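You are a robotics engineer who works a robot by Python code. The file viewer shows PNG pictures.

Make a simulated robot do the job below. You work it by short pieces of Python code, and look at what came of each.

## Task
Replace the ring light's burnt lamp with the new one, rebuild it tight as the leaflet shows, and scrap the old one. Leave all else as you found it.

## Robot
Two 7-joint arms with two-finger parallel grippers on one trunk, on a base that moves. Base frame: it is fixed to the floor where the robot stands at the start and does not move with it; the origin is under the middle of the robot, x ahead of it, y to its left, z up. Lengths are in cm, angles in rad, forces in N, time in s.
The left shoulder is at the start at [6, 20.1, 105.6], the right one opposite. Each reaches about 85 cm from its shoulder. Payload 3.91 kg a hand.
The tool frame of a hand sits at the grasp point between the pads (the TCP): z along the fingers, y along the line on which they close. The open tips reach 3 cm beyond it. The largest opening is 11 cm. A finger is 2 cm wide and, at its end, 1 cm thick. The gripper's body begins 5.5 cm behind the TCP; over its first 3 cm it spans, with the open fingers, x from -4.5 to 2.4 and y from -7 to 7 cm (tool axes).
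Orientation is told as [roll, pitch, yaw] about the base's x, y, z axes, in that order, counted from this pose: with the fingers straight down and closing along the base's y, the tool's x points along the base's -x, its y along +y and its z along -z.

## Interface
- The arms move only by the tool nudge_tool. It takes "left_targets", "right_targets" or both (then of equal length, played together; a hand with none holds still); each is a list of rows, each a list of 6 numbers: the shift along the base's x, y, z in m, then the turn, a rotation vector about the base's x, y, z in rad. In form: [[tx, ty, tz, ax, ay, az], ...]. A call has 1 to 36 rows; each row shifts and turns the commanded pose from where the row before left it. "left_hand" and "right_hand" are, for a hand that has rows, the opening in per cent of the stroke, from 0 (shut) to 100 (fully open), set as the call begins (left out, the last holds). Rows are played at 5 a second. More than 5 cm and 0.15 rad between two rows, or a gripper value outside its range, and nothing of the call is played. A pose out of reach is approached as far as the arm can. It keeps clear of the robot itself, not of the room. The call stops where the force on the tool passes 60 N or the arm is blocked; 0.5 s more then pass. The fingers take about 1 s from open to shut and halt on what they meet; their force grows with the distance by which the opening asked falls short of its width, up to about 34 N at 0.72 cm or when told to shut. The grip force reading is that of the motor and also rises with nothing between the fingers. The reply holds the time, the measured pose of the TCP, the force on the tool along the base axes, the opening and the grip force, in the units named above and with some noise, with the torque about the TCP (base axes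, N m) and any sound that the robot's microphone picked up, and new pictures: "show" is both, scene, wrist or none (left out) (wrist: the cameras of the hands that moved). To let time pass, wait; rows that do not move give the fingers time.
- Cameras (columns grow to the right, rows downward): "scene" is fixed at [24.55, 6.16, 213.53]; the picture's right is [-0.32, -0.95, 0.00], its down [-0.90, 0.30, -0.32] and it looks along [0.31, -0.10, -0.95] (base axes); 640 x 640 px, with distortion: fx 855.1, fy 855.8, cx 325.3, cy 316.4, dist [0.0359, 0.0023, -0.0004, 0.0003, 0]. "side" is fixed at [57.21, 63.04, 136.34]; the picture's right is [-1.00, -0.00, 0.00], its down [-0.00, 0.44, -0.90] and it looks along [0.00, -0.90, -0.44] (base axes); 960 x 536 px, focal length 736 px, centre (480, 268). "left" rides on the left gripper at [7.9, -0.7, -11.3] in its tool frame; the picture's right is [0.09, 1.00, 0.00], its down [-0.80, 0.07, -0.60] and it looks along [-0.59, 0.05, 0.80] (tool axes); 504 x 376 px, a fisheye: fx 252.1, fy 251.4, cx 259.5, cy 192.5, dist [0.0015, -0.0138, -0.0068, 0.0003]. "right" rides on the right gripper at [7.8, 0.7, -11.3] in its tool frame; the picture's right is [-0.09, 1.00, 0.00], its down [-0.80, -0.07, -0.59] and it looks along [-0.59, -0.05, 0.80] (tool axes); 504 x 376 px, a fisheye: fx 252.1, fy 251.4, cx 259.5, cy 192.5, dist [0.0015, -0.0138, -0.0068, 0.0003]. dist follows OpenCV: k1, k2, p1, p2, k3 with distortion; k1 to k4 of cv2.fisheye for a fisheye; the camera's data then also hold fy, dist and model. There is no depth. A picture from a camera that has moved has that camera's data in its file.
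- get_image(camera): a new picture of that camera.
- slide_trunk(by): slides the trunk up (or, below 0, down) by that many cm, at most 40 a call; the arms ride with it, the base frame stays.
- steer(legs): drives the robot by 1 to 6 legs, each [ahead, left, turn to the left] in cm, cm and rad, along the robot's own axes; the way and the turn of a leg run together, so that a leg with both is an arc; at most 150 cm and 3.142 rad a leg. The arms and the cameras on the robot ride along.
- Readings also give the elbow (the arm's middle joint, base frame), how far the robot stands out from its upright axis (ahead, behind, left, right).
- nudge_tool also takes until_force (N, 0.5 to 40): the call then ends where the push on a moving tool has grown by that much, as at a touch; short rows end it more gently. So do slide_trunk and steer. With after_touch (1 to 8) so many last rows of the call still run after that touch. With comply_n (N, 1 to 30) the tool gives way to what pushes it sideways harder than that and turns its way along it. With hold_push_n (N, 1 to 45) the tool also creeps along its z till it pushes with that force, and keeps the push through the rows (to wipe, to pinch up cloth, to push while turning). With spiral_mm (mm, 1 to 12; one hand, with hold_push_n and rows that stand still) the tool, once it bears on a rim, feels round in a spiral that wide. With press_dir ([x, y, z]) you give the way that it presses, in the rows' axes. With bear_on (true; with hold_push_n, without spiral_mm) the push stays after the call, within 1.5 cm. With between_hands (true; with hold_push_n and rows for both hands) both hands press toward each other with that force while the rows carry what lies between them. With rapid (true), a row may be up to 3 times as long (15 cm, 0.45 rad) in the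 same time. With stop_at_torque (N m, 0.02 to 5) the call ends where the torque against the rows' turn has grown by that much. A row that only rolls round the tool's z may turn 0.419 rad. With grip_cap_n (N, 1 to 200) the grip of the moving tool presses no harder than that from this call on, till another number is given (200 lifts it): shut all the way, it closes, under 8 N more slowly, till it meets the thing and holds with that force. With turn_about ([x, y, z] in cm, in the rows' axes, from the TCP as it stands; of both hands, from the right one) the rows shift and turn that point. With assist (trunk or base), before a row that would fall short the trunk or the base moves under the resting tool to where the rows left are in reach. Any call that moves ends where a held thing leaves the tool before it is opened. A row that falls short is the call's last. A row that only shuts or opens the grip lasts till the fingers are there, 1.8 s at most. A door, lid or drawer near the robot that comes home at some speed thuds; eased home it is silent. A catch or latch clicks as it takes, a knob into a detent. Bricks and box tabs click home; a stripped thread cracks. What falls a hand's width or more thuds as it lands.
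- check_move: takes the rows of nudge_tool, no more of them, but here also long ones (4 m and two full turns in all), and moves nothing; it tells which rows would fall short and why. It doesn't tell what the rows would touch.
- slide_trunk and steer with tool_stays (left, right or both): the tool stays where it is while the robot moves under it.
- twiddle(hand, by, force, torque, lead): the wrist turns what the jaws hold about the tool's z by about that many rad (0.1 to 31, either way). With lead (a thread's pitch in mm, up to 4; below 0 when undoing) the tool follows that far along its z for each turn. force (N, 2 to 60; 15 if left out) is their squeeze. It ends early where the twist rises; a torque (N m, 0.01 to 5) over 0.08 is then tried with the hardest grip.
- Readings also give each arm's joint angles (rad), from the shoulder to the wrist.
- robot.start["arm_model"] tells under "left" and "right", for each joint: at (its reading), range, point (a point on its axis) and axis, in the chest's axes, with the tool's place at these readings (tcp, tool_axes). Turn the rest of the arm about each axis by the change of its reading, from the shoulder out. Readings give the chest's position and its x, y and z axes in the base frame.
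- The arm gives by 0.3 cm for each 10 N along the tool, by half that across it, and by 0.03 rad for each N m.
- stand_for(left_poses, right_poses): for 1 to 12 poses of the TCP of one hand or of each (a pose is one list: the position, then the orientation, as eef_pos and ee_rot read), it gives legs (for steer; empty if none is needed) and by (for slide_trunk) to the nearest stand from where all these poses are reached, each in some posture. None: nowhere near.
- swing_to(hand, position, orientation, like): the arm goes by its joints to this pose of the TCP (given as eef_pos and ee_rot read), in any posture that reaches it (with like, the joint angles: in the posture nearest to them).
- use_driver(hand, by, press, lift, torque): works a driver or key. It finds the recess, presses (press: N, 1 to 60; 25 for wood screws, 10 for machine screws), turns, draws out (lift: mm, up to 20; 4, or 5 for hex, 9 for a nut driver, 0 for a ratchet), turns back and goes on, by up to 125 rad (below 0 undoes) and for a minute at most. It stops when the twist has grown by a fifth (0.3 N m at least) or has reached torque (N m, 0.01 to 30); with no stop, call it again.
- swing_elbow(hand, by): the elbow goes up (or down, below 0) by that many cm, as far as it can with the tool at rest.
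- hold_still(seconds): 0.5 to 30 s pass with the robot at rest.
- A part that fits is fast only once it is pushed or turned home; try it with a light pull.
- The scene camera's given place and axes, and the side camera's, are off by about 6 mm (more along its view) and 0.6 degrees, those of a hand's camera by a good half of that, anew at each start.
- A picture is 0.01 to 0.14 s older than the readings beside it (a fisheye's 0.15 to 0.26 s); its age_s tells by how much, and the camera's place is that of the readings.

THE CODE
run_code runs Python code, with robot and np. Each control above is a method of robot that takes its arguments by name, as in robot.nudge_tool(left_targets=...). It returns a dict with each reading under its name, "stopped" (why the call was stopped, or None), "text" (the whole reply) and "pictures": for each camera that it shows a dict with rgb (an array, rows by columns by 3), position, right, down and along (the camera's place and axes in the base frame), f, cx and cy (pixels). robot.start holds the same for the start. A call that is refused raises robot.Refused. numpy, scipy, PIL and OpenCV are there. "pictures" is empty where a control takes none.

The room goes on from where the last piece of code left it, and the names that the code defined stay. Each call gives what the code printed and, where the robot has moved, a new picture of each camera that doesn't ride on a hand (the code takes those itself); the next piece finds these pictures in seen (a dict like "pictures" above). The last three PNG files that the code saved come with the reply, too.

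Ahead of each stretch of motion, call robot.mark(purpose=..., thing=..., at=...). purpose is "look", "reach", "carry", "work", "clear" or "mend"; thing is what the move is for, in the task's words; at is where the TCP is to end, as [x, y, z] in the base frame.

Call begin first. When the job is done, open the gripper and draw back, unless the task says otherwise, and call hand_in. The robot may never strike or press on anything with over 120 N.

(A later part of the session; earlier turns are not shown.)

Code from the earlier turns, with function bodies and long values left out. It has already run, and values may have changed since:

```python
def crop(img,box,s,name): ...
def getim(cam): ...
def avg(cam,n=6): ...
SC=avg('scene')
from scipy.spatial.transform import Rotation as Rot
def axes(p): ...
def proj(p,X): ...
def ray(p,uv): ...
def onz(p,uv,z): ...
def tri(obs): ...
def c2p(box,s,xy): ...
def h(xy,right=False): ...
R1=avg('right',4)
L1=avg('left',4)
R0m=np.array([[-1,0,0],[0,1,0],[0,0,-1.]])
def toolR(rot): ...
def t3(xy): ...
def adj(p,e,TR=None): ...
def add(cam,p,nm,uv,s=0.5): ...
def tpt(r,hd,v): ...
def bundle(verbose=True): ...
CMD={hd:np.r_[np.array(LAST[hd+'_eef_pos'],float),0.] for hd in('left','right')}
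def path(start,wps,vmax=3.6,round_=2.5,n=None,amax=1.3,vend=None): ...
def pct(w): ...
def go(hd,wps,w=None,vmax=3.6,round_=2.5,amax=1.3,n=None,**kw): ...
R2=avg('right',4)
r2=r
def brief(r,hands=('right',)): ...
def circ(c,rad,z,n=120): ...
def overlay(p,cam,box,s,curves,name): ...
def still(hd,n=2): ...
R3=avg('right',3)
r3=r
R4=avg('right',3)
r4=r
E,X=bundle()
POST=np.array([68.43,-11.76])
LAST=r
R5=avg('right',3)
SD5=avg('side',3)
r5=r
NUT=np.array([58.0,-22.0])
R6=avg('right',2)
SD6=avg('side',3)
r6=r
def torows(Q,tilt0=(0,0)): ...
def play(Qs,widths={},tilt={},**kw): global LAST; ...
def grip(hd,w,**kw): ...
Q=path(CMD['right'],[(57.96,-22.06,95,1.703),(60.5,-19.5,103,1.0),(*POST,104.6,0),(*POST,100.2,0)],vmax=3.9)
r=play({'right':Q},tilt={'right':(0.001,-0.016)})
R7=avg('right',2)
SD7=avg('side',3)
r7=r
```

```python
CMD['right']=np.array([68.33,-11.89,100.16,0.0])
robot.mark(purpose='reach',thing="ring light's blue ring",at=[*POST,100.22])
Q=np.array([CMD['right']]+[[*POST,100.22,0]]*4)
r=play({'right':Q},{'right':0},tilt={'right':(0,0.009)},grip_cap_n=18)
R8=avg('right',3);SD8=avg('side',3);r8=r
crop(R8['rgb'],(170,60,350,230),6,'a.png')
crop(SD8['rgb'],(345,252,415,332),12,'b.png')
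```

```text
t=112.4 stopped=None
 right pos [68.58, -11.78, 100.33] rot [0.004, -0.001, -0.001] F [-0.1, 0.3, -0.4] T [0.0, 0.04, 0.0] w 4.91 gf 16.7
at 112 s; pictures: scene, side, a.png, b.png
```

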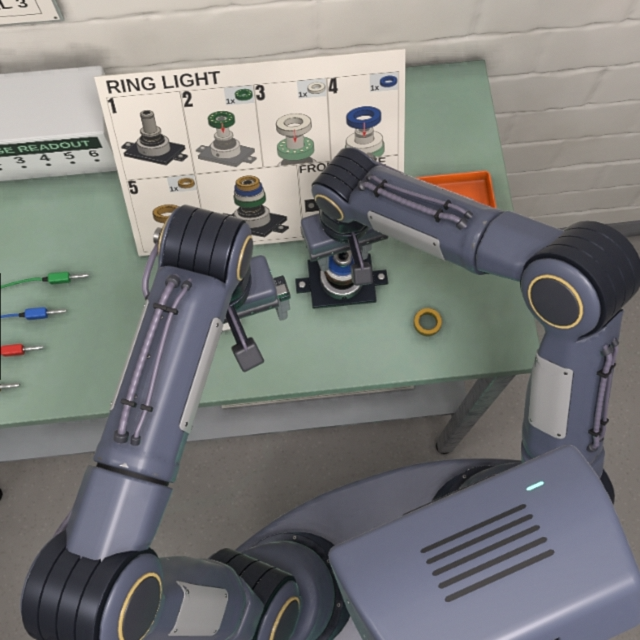

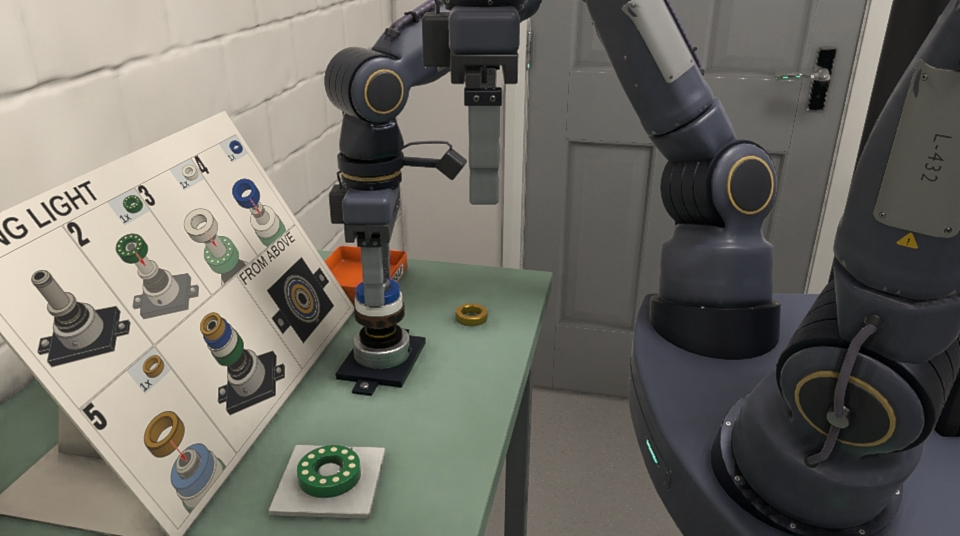

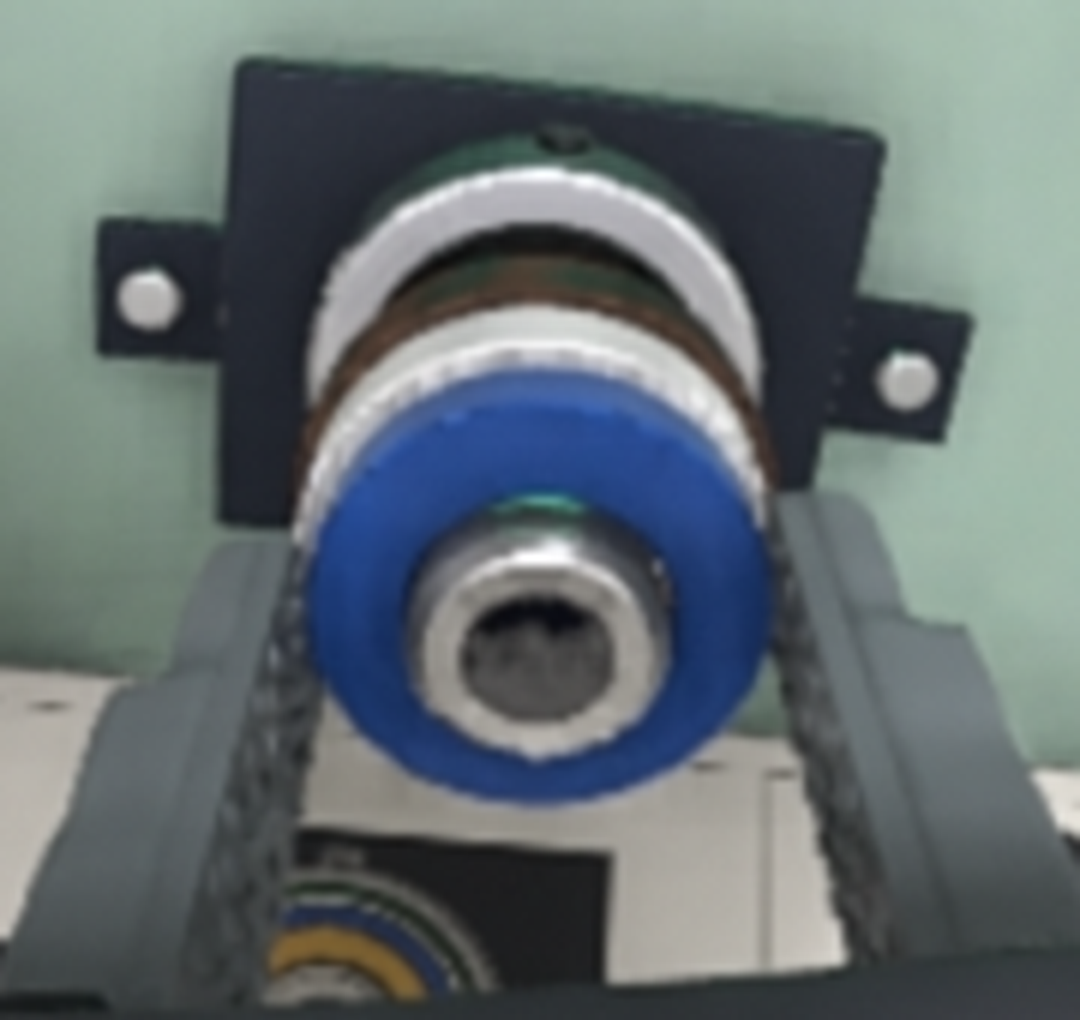

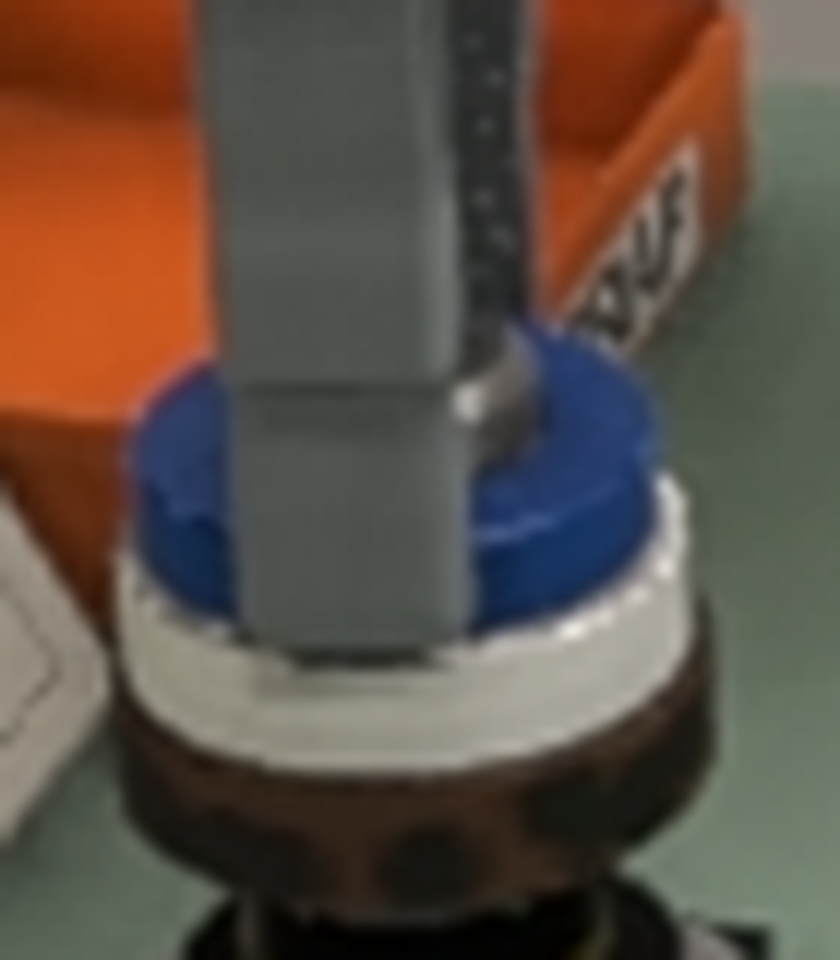

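```python
BLUE=np.array([57.5,-30.5])
robot.mark(purpose='carry',thing="ring light's blue ring",at=[*BLUE,91.55])
Q=path(CMD['right'],[(*POST,105.0,0),(59,-28,100,0),(*BLUE,96,0),(*BLUE,91.5,0)],vmax=3.6,amax=1.0,round_=2.0)
print(Q[:7],Q[-5:])
r=play({'right':Q})
R9=avg('right',2);SD9=avg('side',3);r9=r
crop(R9['rgb'],(170,60,350,230),6,'a.png')
crop(SD9['rgb'],(345,250,525,370),7,'b.png')
```

```text
[[ 68.43 -11.76 100.22   0.  ]
 [ 68.43 -11.76 100.77   0.  ]
 [ 68.43 -11.76 102.23   0.  ]
 [ 68.15 -12.25 104.42   0.  ]
 [ 66.55 -15.   104.     0.  ]
 [ 64.96 -17.74 103.16   0.  ]
 [ 63.36 -20.49 102.31   0.  ]] [[ 57.84 -29.94  96.76   0.  ]
 [ 57.51 -30.48  94.56   0.  ]
 [ 57.5  -30.5   92.9    0.  ]
 [ 57.5  -30.5   91.88   0.  ]
 [ 57.5  -30.5   91.5    0.  ]]
t=116.0 stopped=None
 right pos [57.63, -30.5, 91.58] rot [0.004, -0.001, -0.001] F [0.1, 0.0, -0.9] T [0.01, 0.03, 0.0] w 4.91 gf 16.7
at 116 s; pictures: scene, side, a.png, b.png
```

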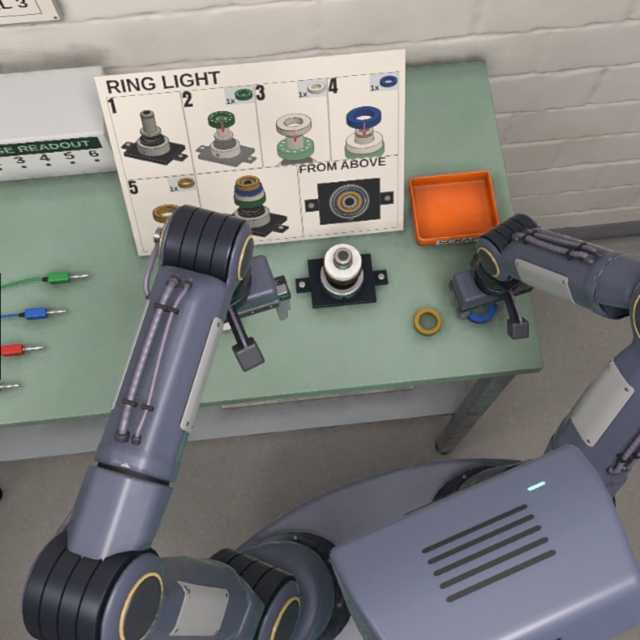

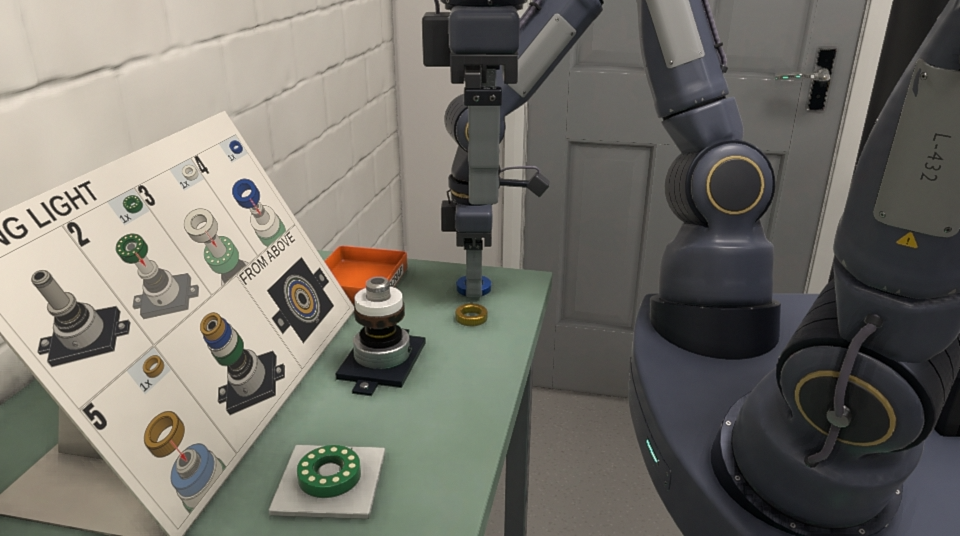

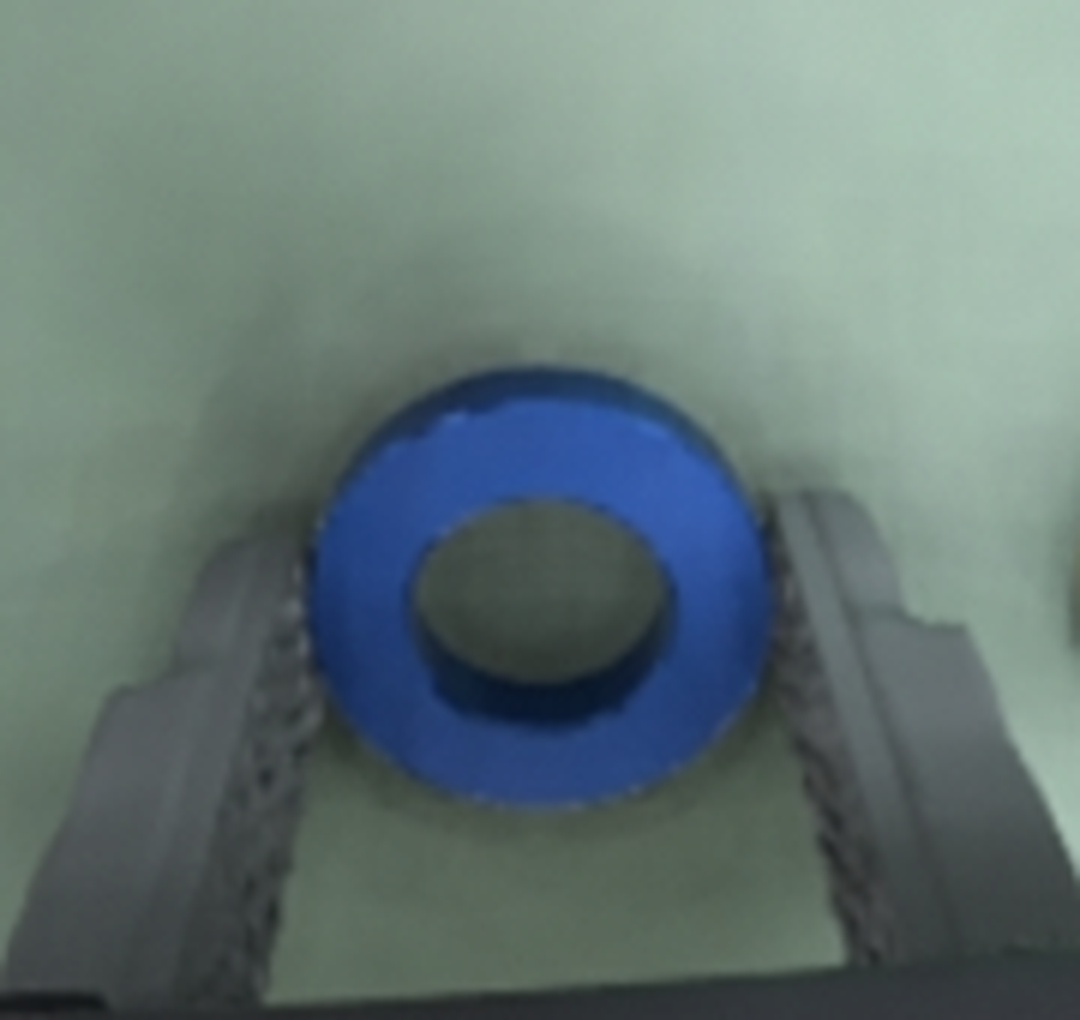

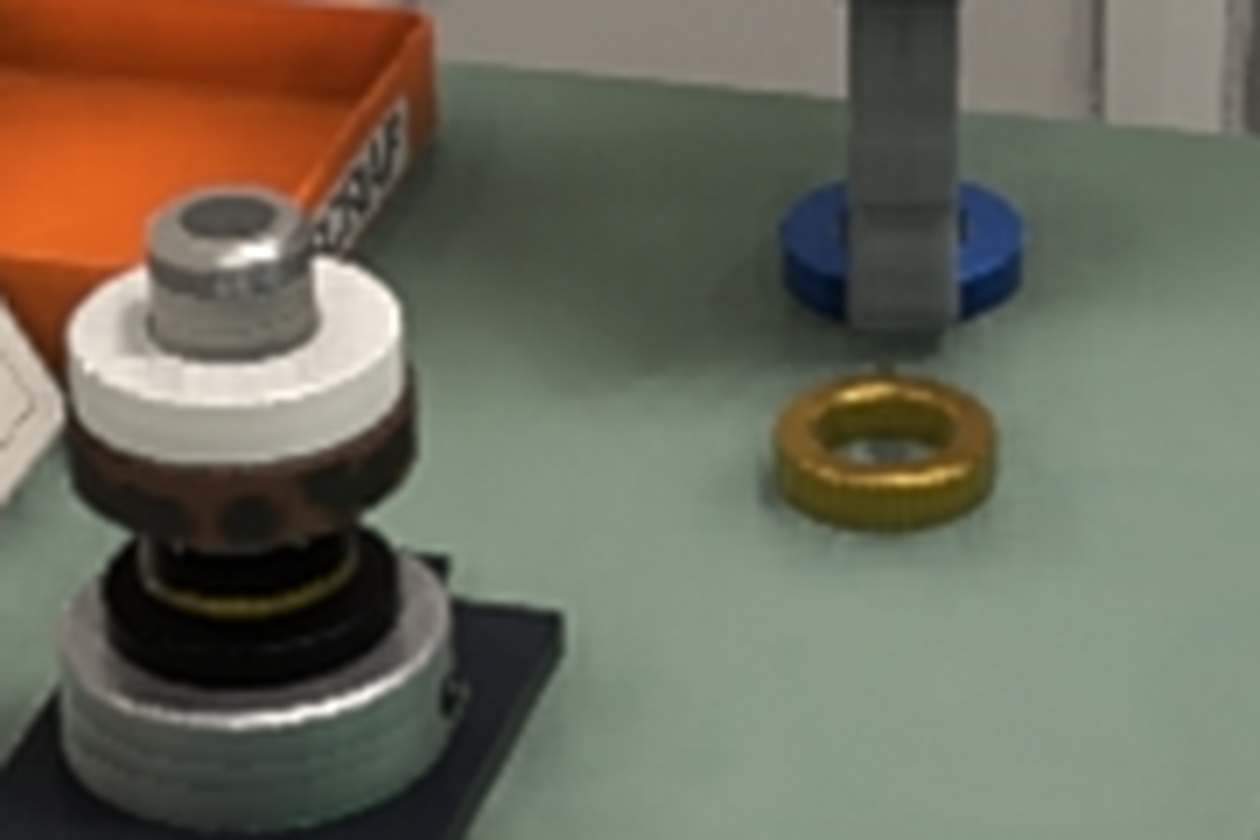

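```python
r=go('right',[(*BLUE,91.3,0)],n=1)
BLUEPOSE=CMD['right'].copy();rB=r
robot.mark(purpose='clear',thing="ring light's blue ring",at=[*BLUE,91.4])
grip('right',6.8)
robot.mark(purpose='reach',thing="ring light's white ring",at=[*POST,99.1])
PC=np.array([68.35,-11.76])  # commanded xy that lands on the post
Q=path(CMD['right'],[(*BLUE,95.5,0),(60,-26,101,0),(*PC,105,0),(*PC,99.03,0)],vmax=3.6,amax=1.0,round_=2.0)
print(Q[-8:])
r=play({'right':Q})
R10=avg('right',2);SD10=avg('side',3);r10=r
crop(R10['rgb'],(170,60,350,230),6,'a.png')
crop(SD10['rgb'],(345,262,415,342),12,'b.png')
```

```text
t=116.5 stopped=None
 right pos [57.7, -30.46, 91.5] rot [0.005, -0.001, -0.001] F [-0.5, -0.7, 3.8] T [0.04, 0.02, 0.02] w 4.91 gf 16.5
t=117.3 stopped=None
 right pos [57.74, -30.4, 91.21] rot [0.005, 0.001, -0.001] F [0.3, -0.2, -0.1] T [0.01, -0.04, 0.0] w 6.77 gf 0.1
[[ 63.26 -20.43 102.56   0.  ]
 [ 64.93 -17.59 103.36   0.  ]
 [ 66.6  -14.75 104.16   0.  ]
 [ 68.08 -12.22 104.41   0.  ]
 [ 68.35 -11.76 102.19   0.  ]
 [ 68.35 -11.76 100.48   0.  ]
 [ 68.35 -11.76  99.43   0.  ]
 [ 68.35 -11.76  99.03   0.  ]]
t=120.4 stopped=None
 right pos [68.61, -11.65, 99.14] rot [0.005, -0.001, -0.001] F [0.3, 0.8, 0.3] T [0.02, -0.04, 0.03] w 6.77 gf 0.1
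at 120 s; pictures: scene, side, a.png, b.png
```

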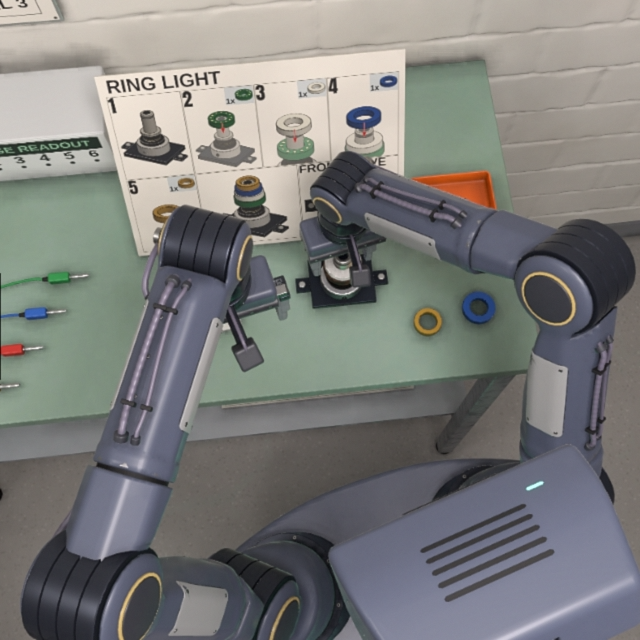

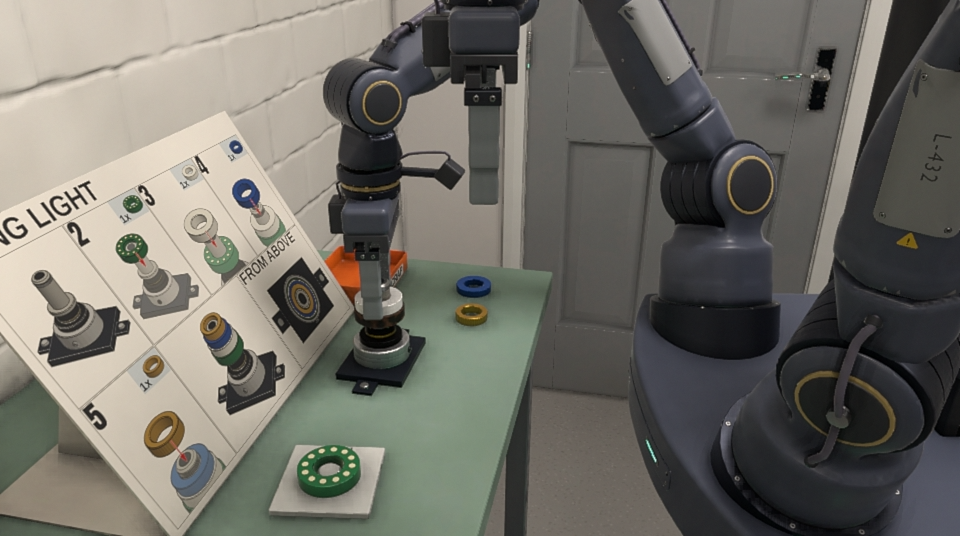

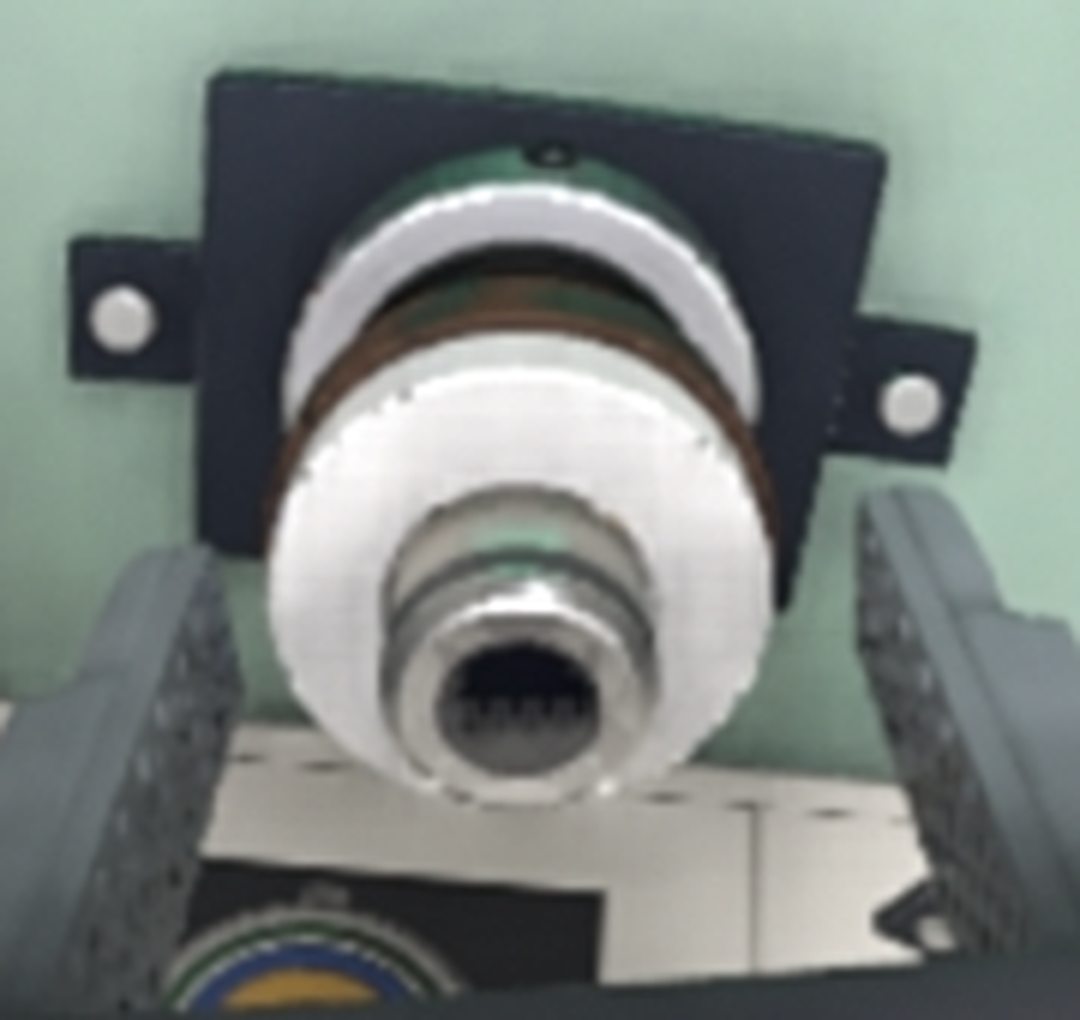

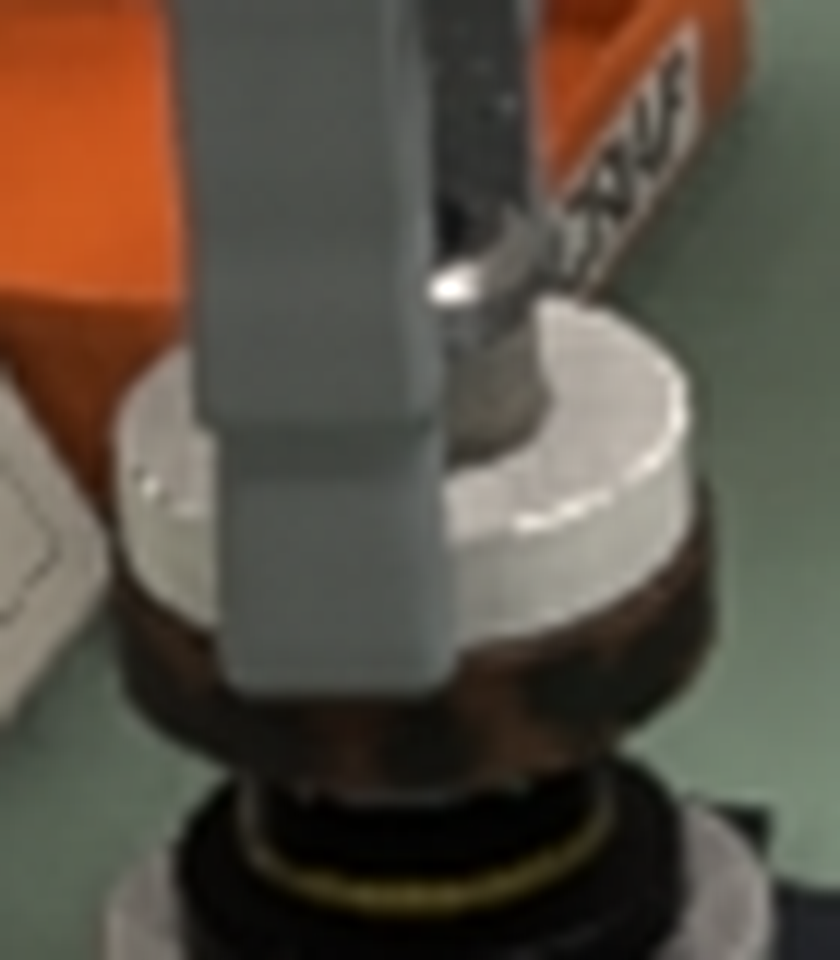

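```python
ps=[getim('right') for _ in range(6)]
for p in ps: print(p['position'],np.round(p['along'],4).tolist(),np.round(p['right'],4).tolist(),p['age_s'])
print(tpt(r10,'right',(7.8,.7,-11.3)))
S=robot.start
MOUNT={}
for hd in('left','right'):
    p=S['pictures'][hd];Rt=toolR(S[hd+'_ee_rot']);MOUNT[hd]=(Rt.T@(p['position']-np.array(S[hd+'_eef_pos'])),axes(p)@Rt);print(hd,MOUNT[hd][0])
for p,rr in ((R1,None),(R2,r2),(R3,r3),(R4,r4),(R5,r5),(R6,r6),(R7,r7),(R8,r8),(R9,r9),(R10,r10)):
    if rr is None: continue
    Rt=axes(p).T@MOUNT['right'][1]
    print(p['position']-Rt@MOUNT['right'][0],np.round(Rot.from_matrix(Rt@R0m.T).as_euler('xyz'),3).tolist(),'|',rr['right_eef_pos'],rr['right_ee_rot'])
```

```text
[ 60.83 -10.98 110.39] [0.5939, -0.0474, -0.8032] [0.0875, 0.9961, 0.006] 0.156
[ 60.83 -10.98 110.39] [0.5939, -0.0474, -0.8032] [0.0875, 0.9961, 0.006] 0.156
[ 60.83 -10.98 110.39] [0.5939, -0.0474, -0.8032] [0.0875, 0.9961, 0.006] 0.156
[ 60.83 -10.98 110.39] [0.5939, -0.0474, -0.8032] [0.0875, 0.9961, 0.006] 0.156
[ 60.83 -10.98 110.39] [0.5939, -0.0474, -0.8032] [0.0875, 0.9961, 0.006] 0.156
[ 60.83 -10.98 110.39] [0.5939, -0.0474, -0.8032] [0.0875, 0.9961, 0.006] 0.156
[ 60.8  -11.   110.44]
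left [  7.89  -0.72 -11.02]
right [  7.85   0.82 -11.22]
[ 68.51 -12.   104.41] [-0.002, 0.003, -0.003] | [68.49, -11.9, 104.29] [-0.001, 0.003, 0.001]
[ 68.3  -11.81 101.4 ] [-0.002, 0.0, -0.003] | [68.29, -11.82, 101.37] [-0.001, 0.001, 0.001]
[ 68.44 -11.61 101.75] [-0.007, -0.007, 3.077] | [68.54, -11.75, 101.59] [-0.005, -0.004, 3.079]
[ 68.43 -11.6  102.27] [0.001, -0.013, -2.681] | [68.49, -11.64, 102.1] [0.004, -0.012, -2.683]
[ 58.14 -22.    91.59] [0.002, -0.016, 1.703] | [57.9, -22.06, 91.47] [0.0, -0.015, 1.706]
[ 68.33 -11.96 100.07] [-0.001, 0.008, -0.0] | [68.32, -11.9, 100.15] [0.0, 0.011, 0.001]
[ 68.62 -11.86 100.5 ] [0.001, -0.005, -0.002] | [68.58, -11.78, 100.33] [0.004, -0.001, -0.001]
[ 57.73 -30.55  91.51] [0.003, -0.005, -0.001] | [57.63, -30.5, 91.58] [0.004, -0.001, -0.001]
[ 68.73 -11.76  99.2 ] [0.004, -0.005, -0.0] | [68.61, -11.65, 99.14] [0.005, -0.001, -0.001]
at 120 s; pictures: none, as the robot has not moved
```

```python
def meas(hd,r=None):
    """mean of the reading and the hand camera's pose"""
    r=r or LAST;p=getim(hd);Rt=axes(p).T@MOUNT[hd][1]
    nom={'right':np.array([7.82,.72,-11.28]),'left':np.array([7.89,-.7,-11.25])}[hd]
    a=p['position']-Rt@nom;e=Rot.from_matrix(Rt@R0m.T).as_euler('xyz')
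    return (a+np.array(r[hd+'_eef_pos']))/2,np.array(r[hd+'_ee_rot'])
CMD['right']=np.array([68.65,-11.6,99.14,0])
robot.mark(purpose='reach',thing="ring light's white ring",at=[*POST,99.1])
Q=np.array([CMD['right']]+[[68.46,-11.78,99.12,0]]*4)
r=play({'right':Q},{'right':0},tilt={'right':(0.004,-0.001)},grip_cap_n=18)
print(meas('right'))
R11=avg('right',3);SD11=avg('side',3);r11=r
crop(R11['rgb'],(170,60,350,230),6,'a.png')
crop(SD11['rgb'],(345,262,415,342),12,'b.png')
```

```text
t=121.6 stopped=None
 right pos [68.46, -11.82, 99.02] rot [-0.003, -0.001, -0.002] F [-0.6, -0.3, 1.5] T [0.02, 0.07, 0.01] w 5.24 gf 16.3
(array([ 68.42, -11.76,  99.03]), array([-0., -0., -0.]))
at 122 s; pictures: scene, side, a.png, b.png
```

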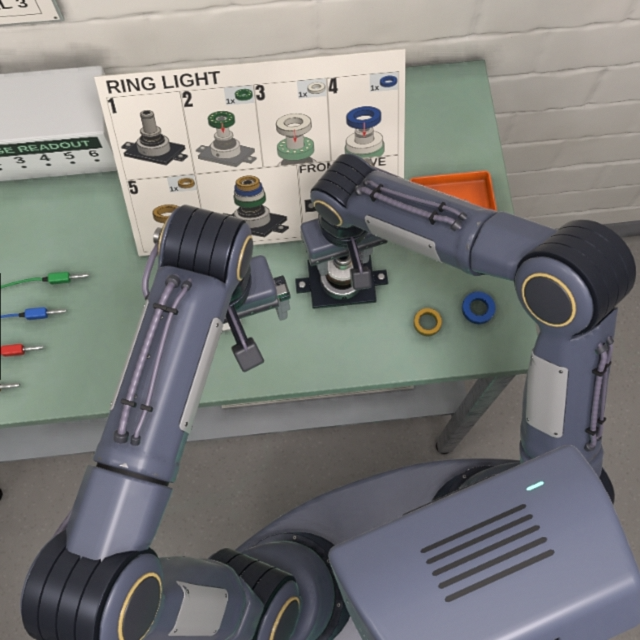

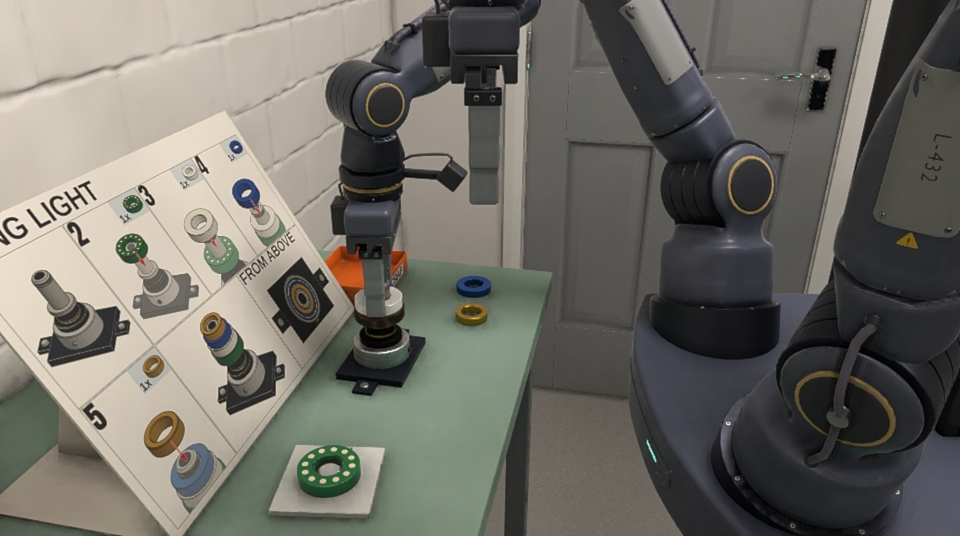

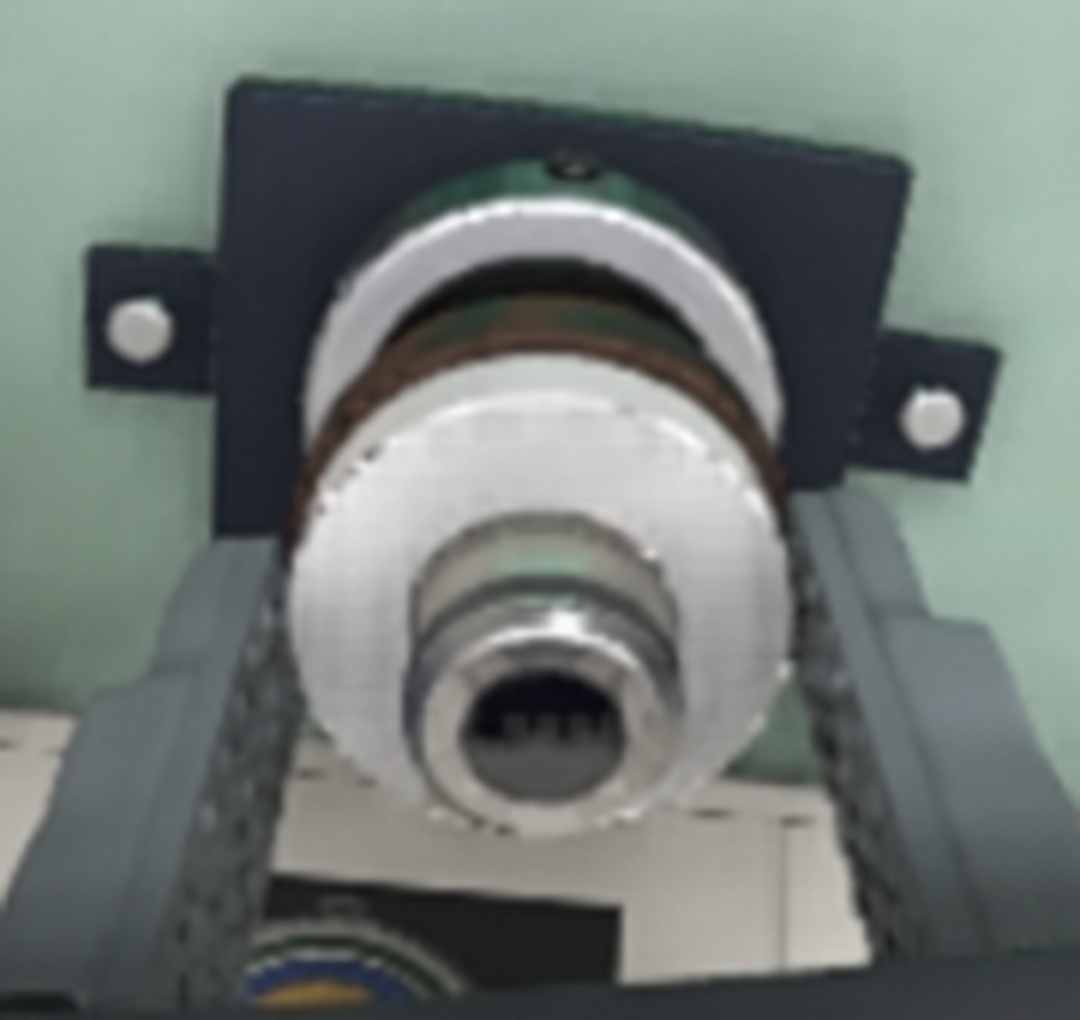

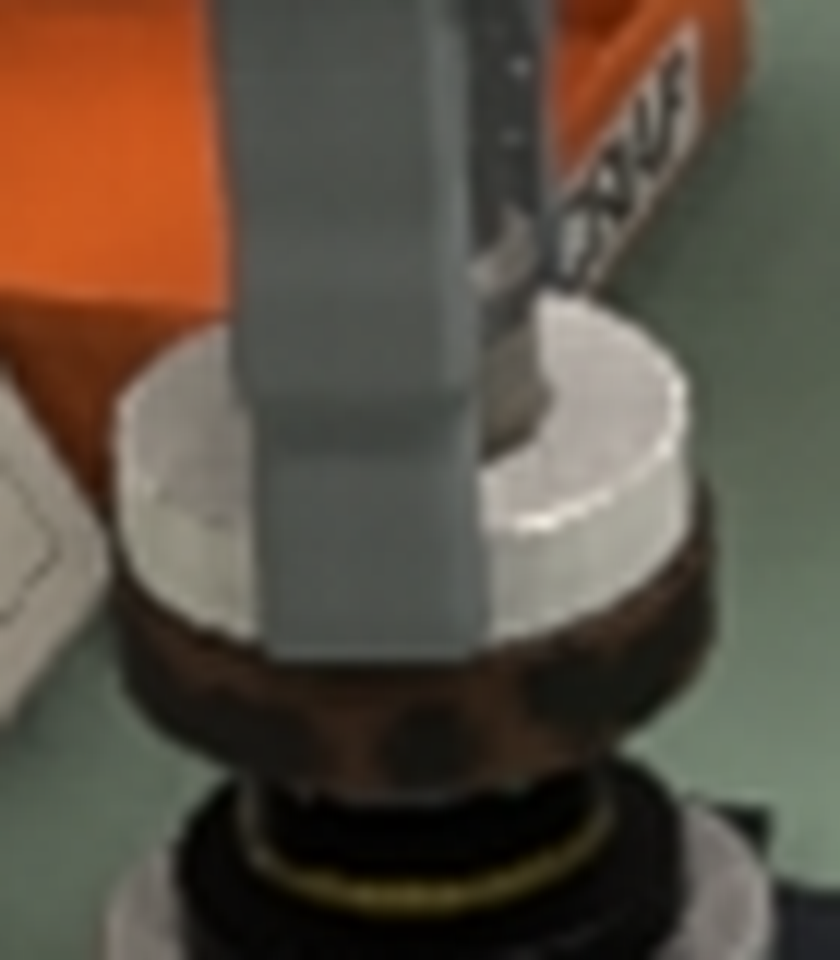

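```python
np.set_printoptions(precision=3,suppress=True)
WHITE=np.array([64.5,-27.0])
CMD['right']=np.array([68.43,-11.77,99.05,0])
robot.mark(purpose='carry',thing="ring light's white ring",at=[*WHITE,91.3])
Q=path(CMD['right'],[(68.43,-11.77,105.2,0),(65,-25,100,0),(*WHITE,96,0),(*WHITE,91.3,0)],vmax=3.4,amax=0.9,round_=2.0)
print(Q[:7])
r=play({'right':Q});print(meas('right'))
R12=avg('right',2);SD12=avg('side',3);r12=r
crop(R12['rgb'],(170,60,350,230),6,'a.png')
crop(SD12['rgb'],(345,250,525,370),7,'b.png')
```

```text
[[ 68.43  -11.77   99.05    0.   ]
 [ 68.43  -11.77   99.577   0.   ]
 [ 68.43  -11.77  100.982   0.   ]
 [ 68.429 -11.773 103.264   0.   ]
 [ 67.887 -13.865 104.377   0.   ]
 [ 67.109 -16.866 103.197   0.   ]
 [ 66.331 -19.866 102.018   0.   ]]
t=124.7 stopped=None
 right pos [64.25, -26.9, 91.46] rot [0.0, 0.001, -0.001] F [0.9, -1.6, 3.3] T [0.02, 0.01, -0.01] w 5.24 gf 16.7
(array([ 64.281, -26.938,  91.467]), array([ 0.   ,  0.001, -0.001]))
at 125 s; pictures: scene, side, a.png, b.png
```

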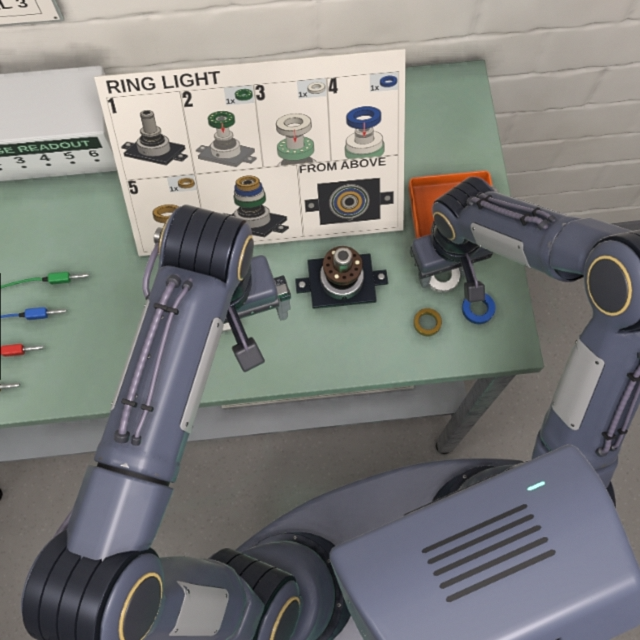

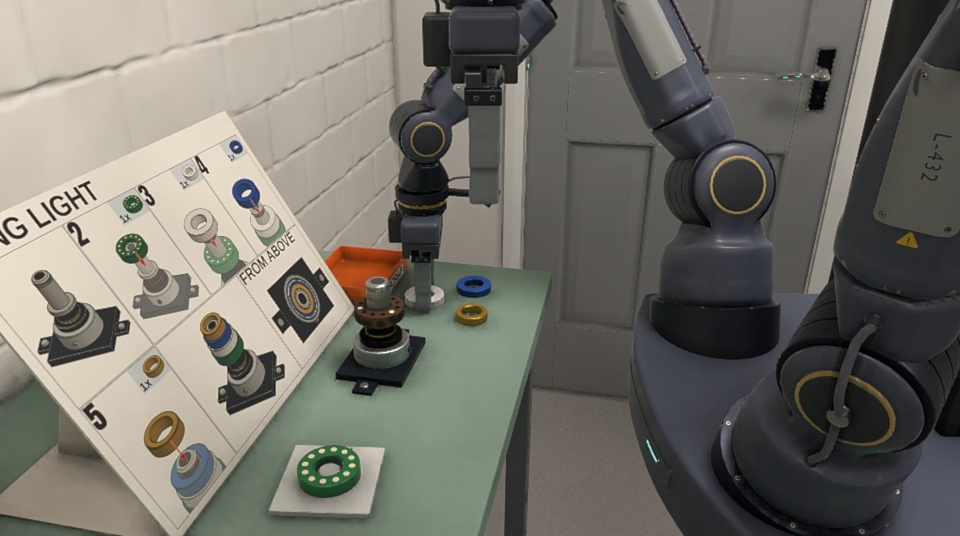

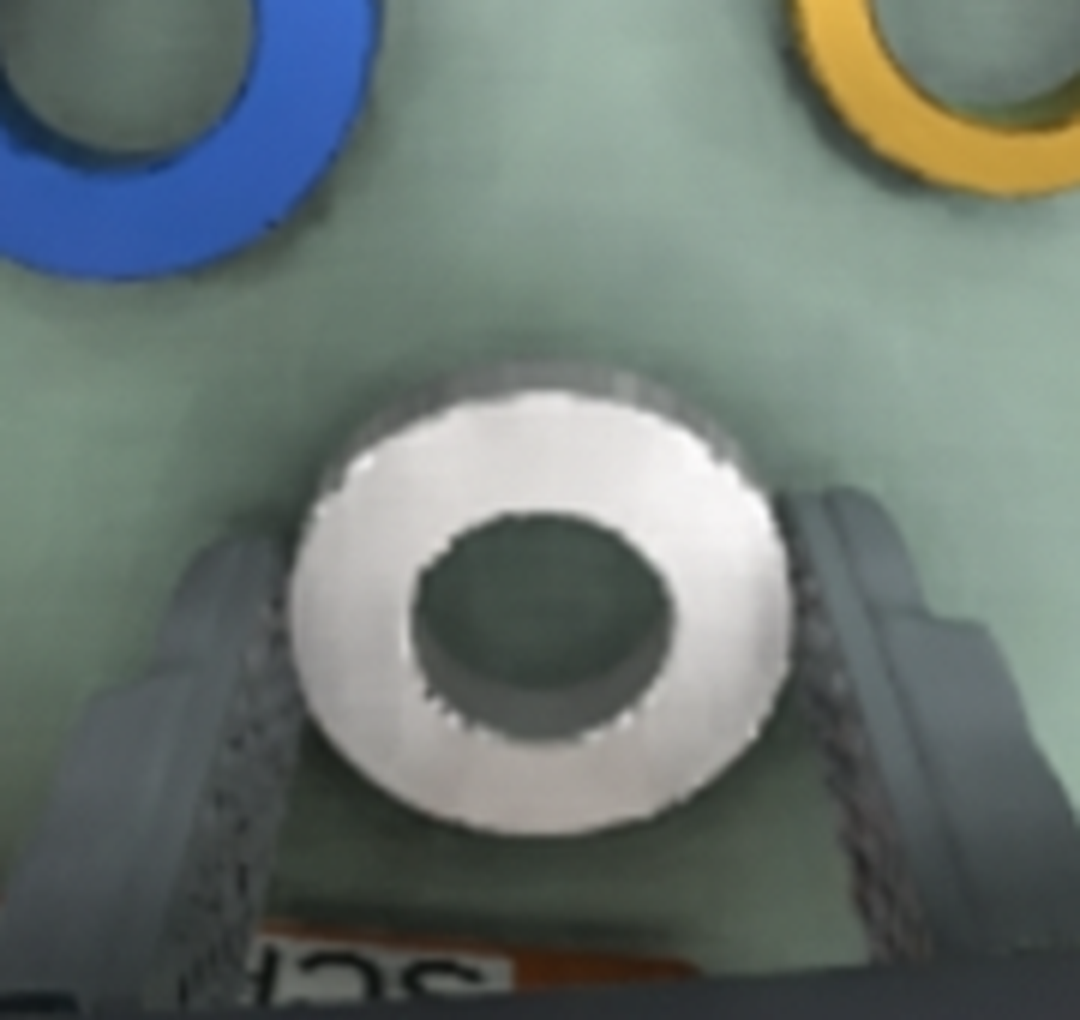

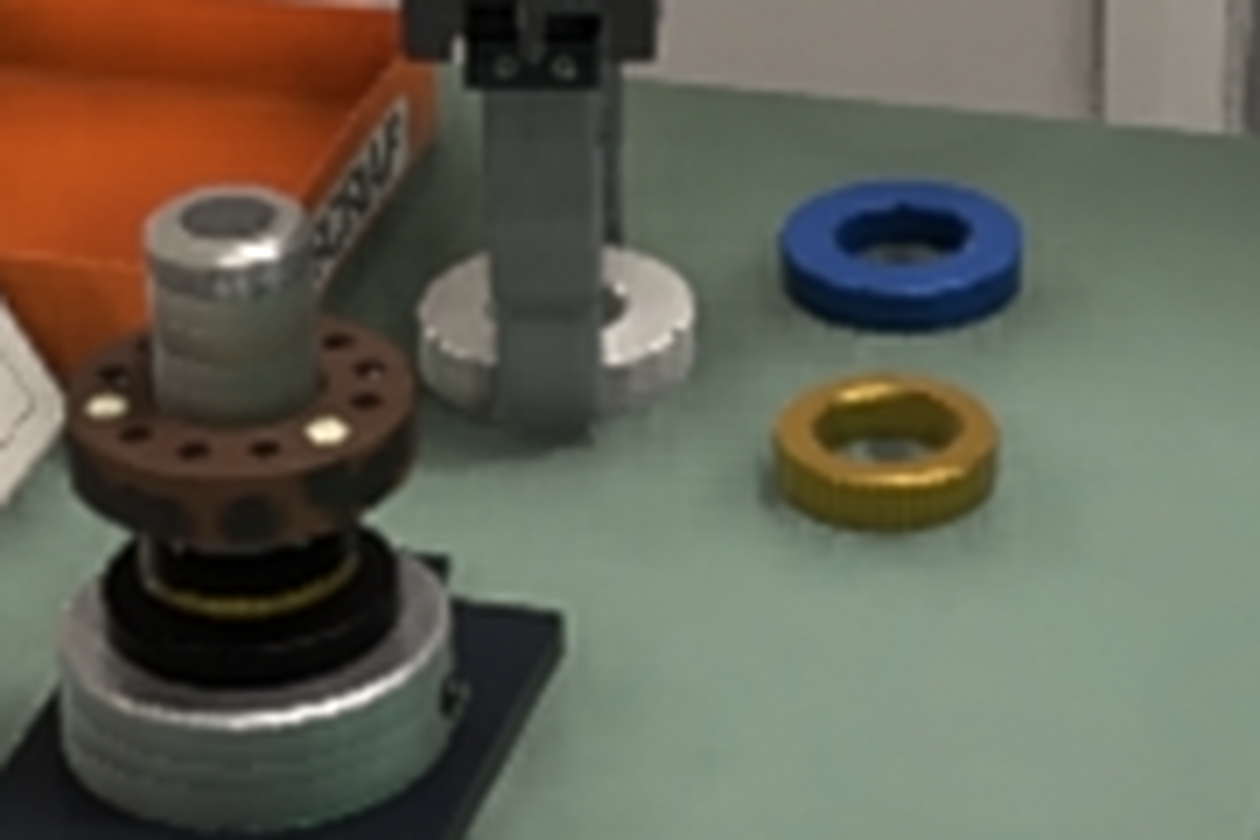

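```python
WHITEPOSE=np.array([64.28,-26.94,91.42,0])
robot.mark(purpose='clear',thing="ring light's white ring",at=[*WHITE,91.4])
r=grip('right',7.2)
m,rot=meas('right');print(m);CMD['right']=np.r_[m,0]
robot.mark(purpose='reach',thing="burnt lamp",at=[*POST,97.75])
Q=path(CMD['right'],[(*m[:2],95.5,0),(65,-24,101,0),(*POST,105,0),(*POST,97.75,0)],vmax=3.6,amax=1.0,round_=2.0)
r=play({'right':Q});print(meas('right'))
R13=avg('right',2);SD13=avg('side',3);r13=r
crop(R13['rgb'],(170,60,350,230),6,'a.png')
crop(SD13['rgb'],(345,262,415,342),12,'b.png')
cS=adj(SC,E['scene']);cR=adj(R1,E['right']);cL=adj(L1,E['left'])
TR={}
for k,(a,b) in {'FL':((410,178),(778,630)),'FR':((489,171),(553,610)),'NR':((499.5,231),(545,445)),'NL':((417,240),(798,468))}.items():
    TR[k]=onz(cS,a,90.6);print(k,TR[k],onz(cR,t3(b),90.6))
print(np.mean(list(TR.values()),0))
```

```text
t=125.4 stopped=None
 right pos [64.45, -26.93, 91.49] rot [0.0, 0.001, -0.001] F [0.5, 0.4, 0.2] T [0.03, -0.02, 0.01] w 7.19 gf 0.1
[ 64.429 -27.019  91.459]
t=128.5 stopped=None
 right pos [68.65, -11.71, 97.49] rot [0.0, 0.001, -0.001] F [0.5, 0.0, 0.0] T [0.03, -0.01, -0.05] w 7.19 gf 0.0
(array([ 68.637, -11.687,  97.554]), array([ 0.   ,  0.001, -0.001]))
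FL [ 80.919 -27.432  90.6  ] [ 81.044 -26.97   90.6  ]
FR [ 78.177 -39.849  90.6  ] [ 78.393 -39.95   90.6  ]
NR [ 67.944 -37.577  90.6  ] [ 67.868 -37.62   90.6  ]
NL [ 70.496 -24.823  90.6  ] [ 70.556 -25.042  90.6  ]
[ 74.384 -32.42   90.6  ]
at 128 s; pictures: scene, side, a.png, b.png
```

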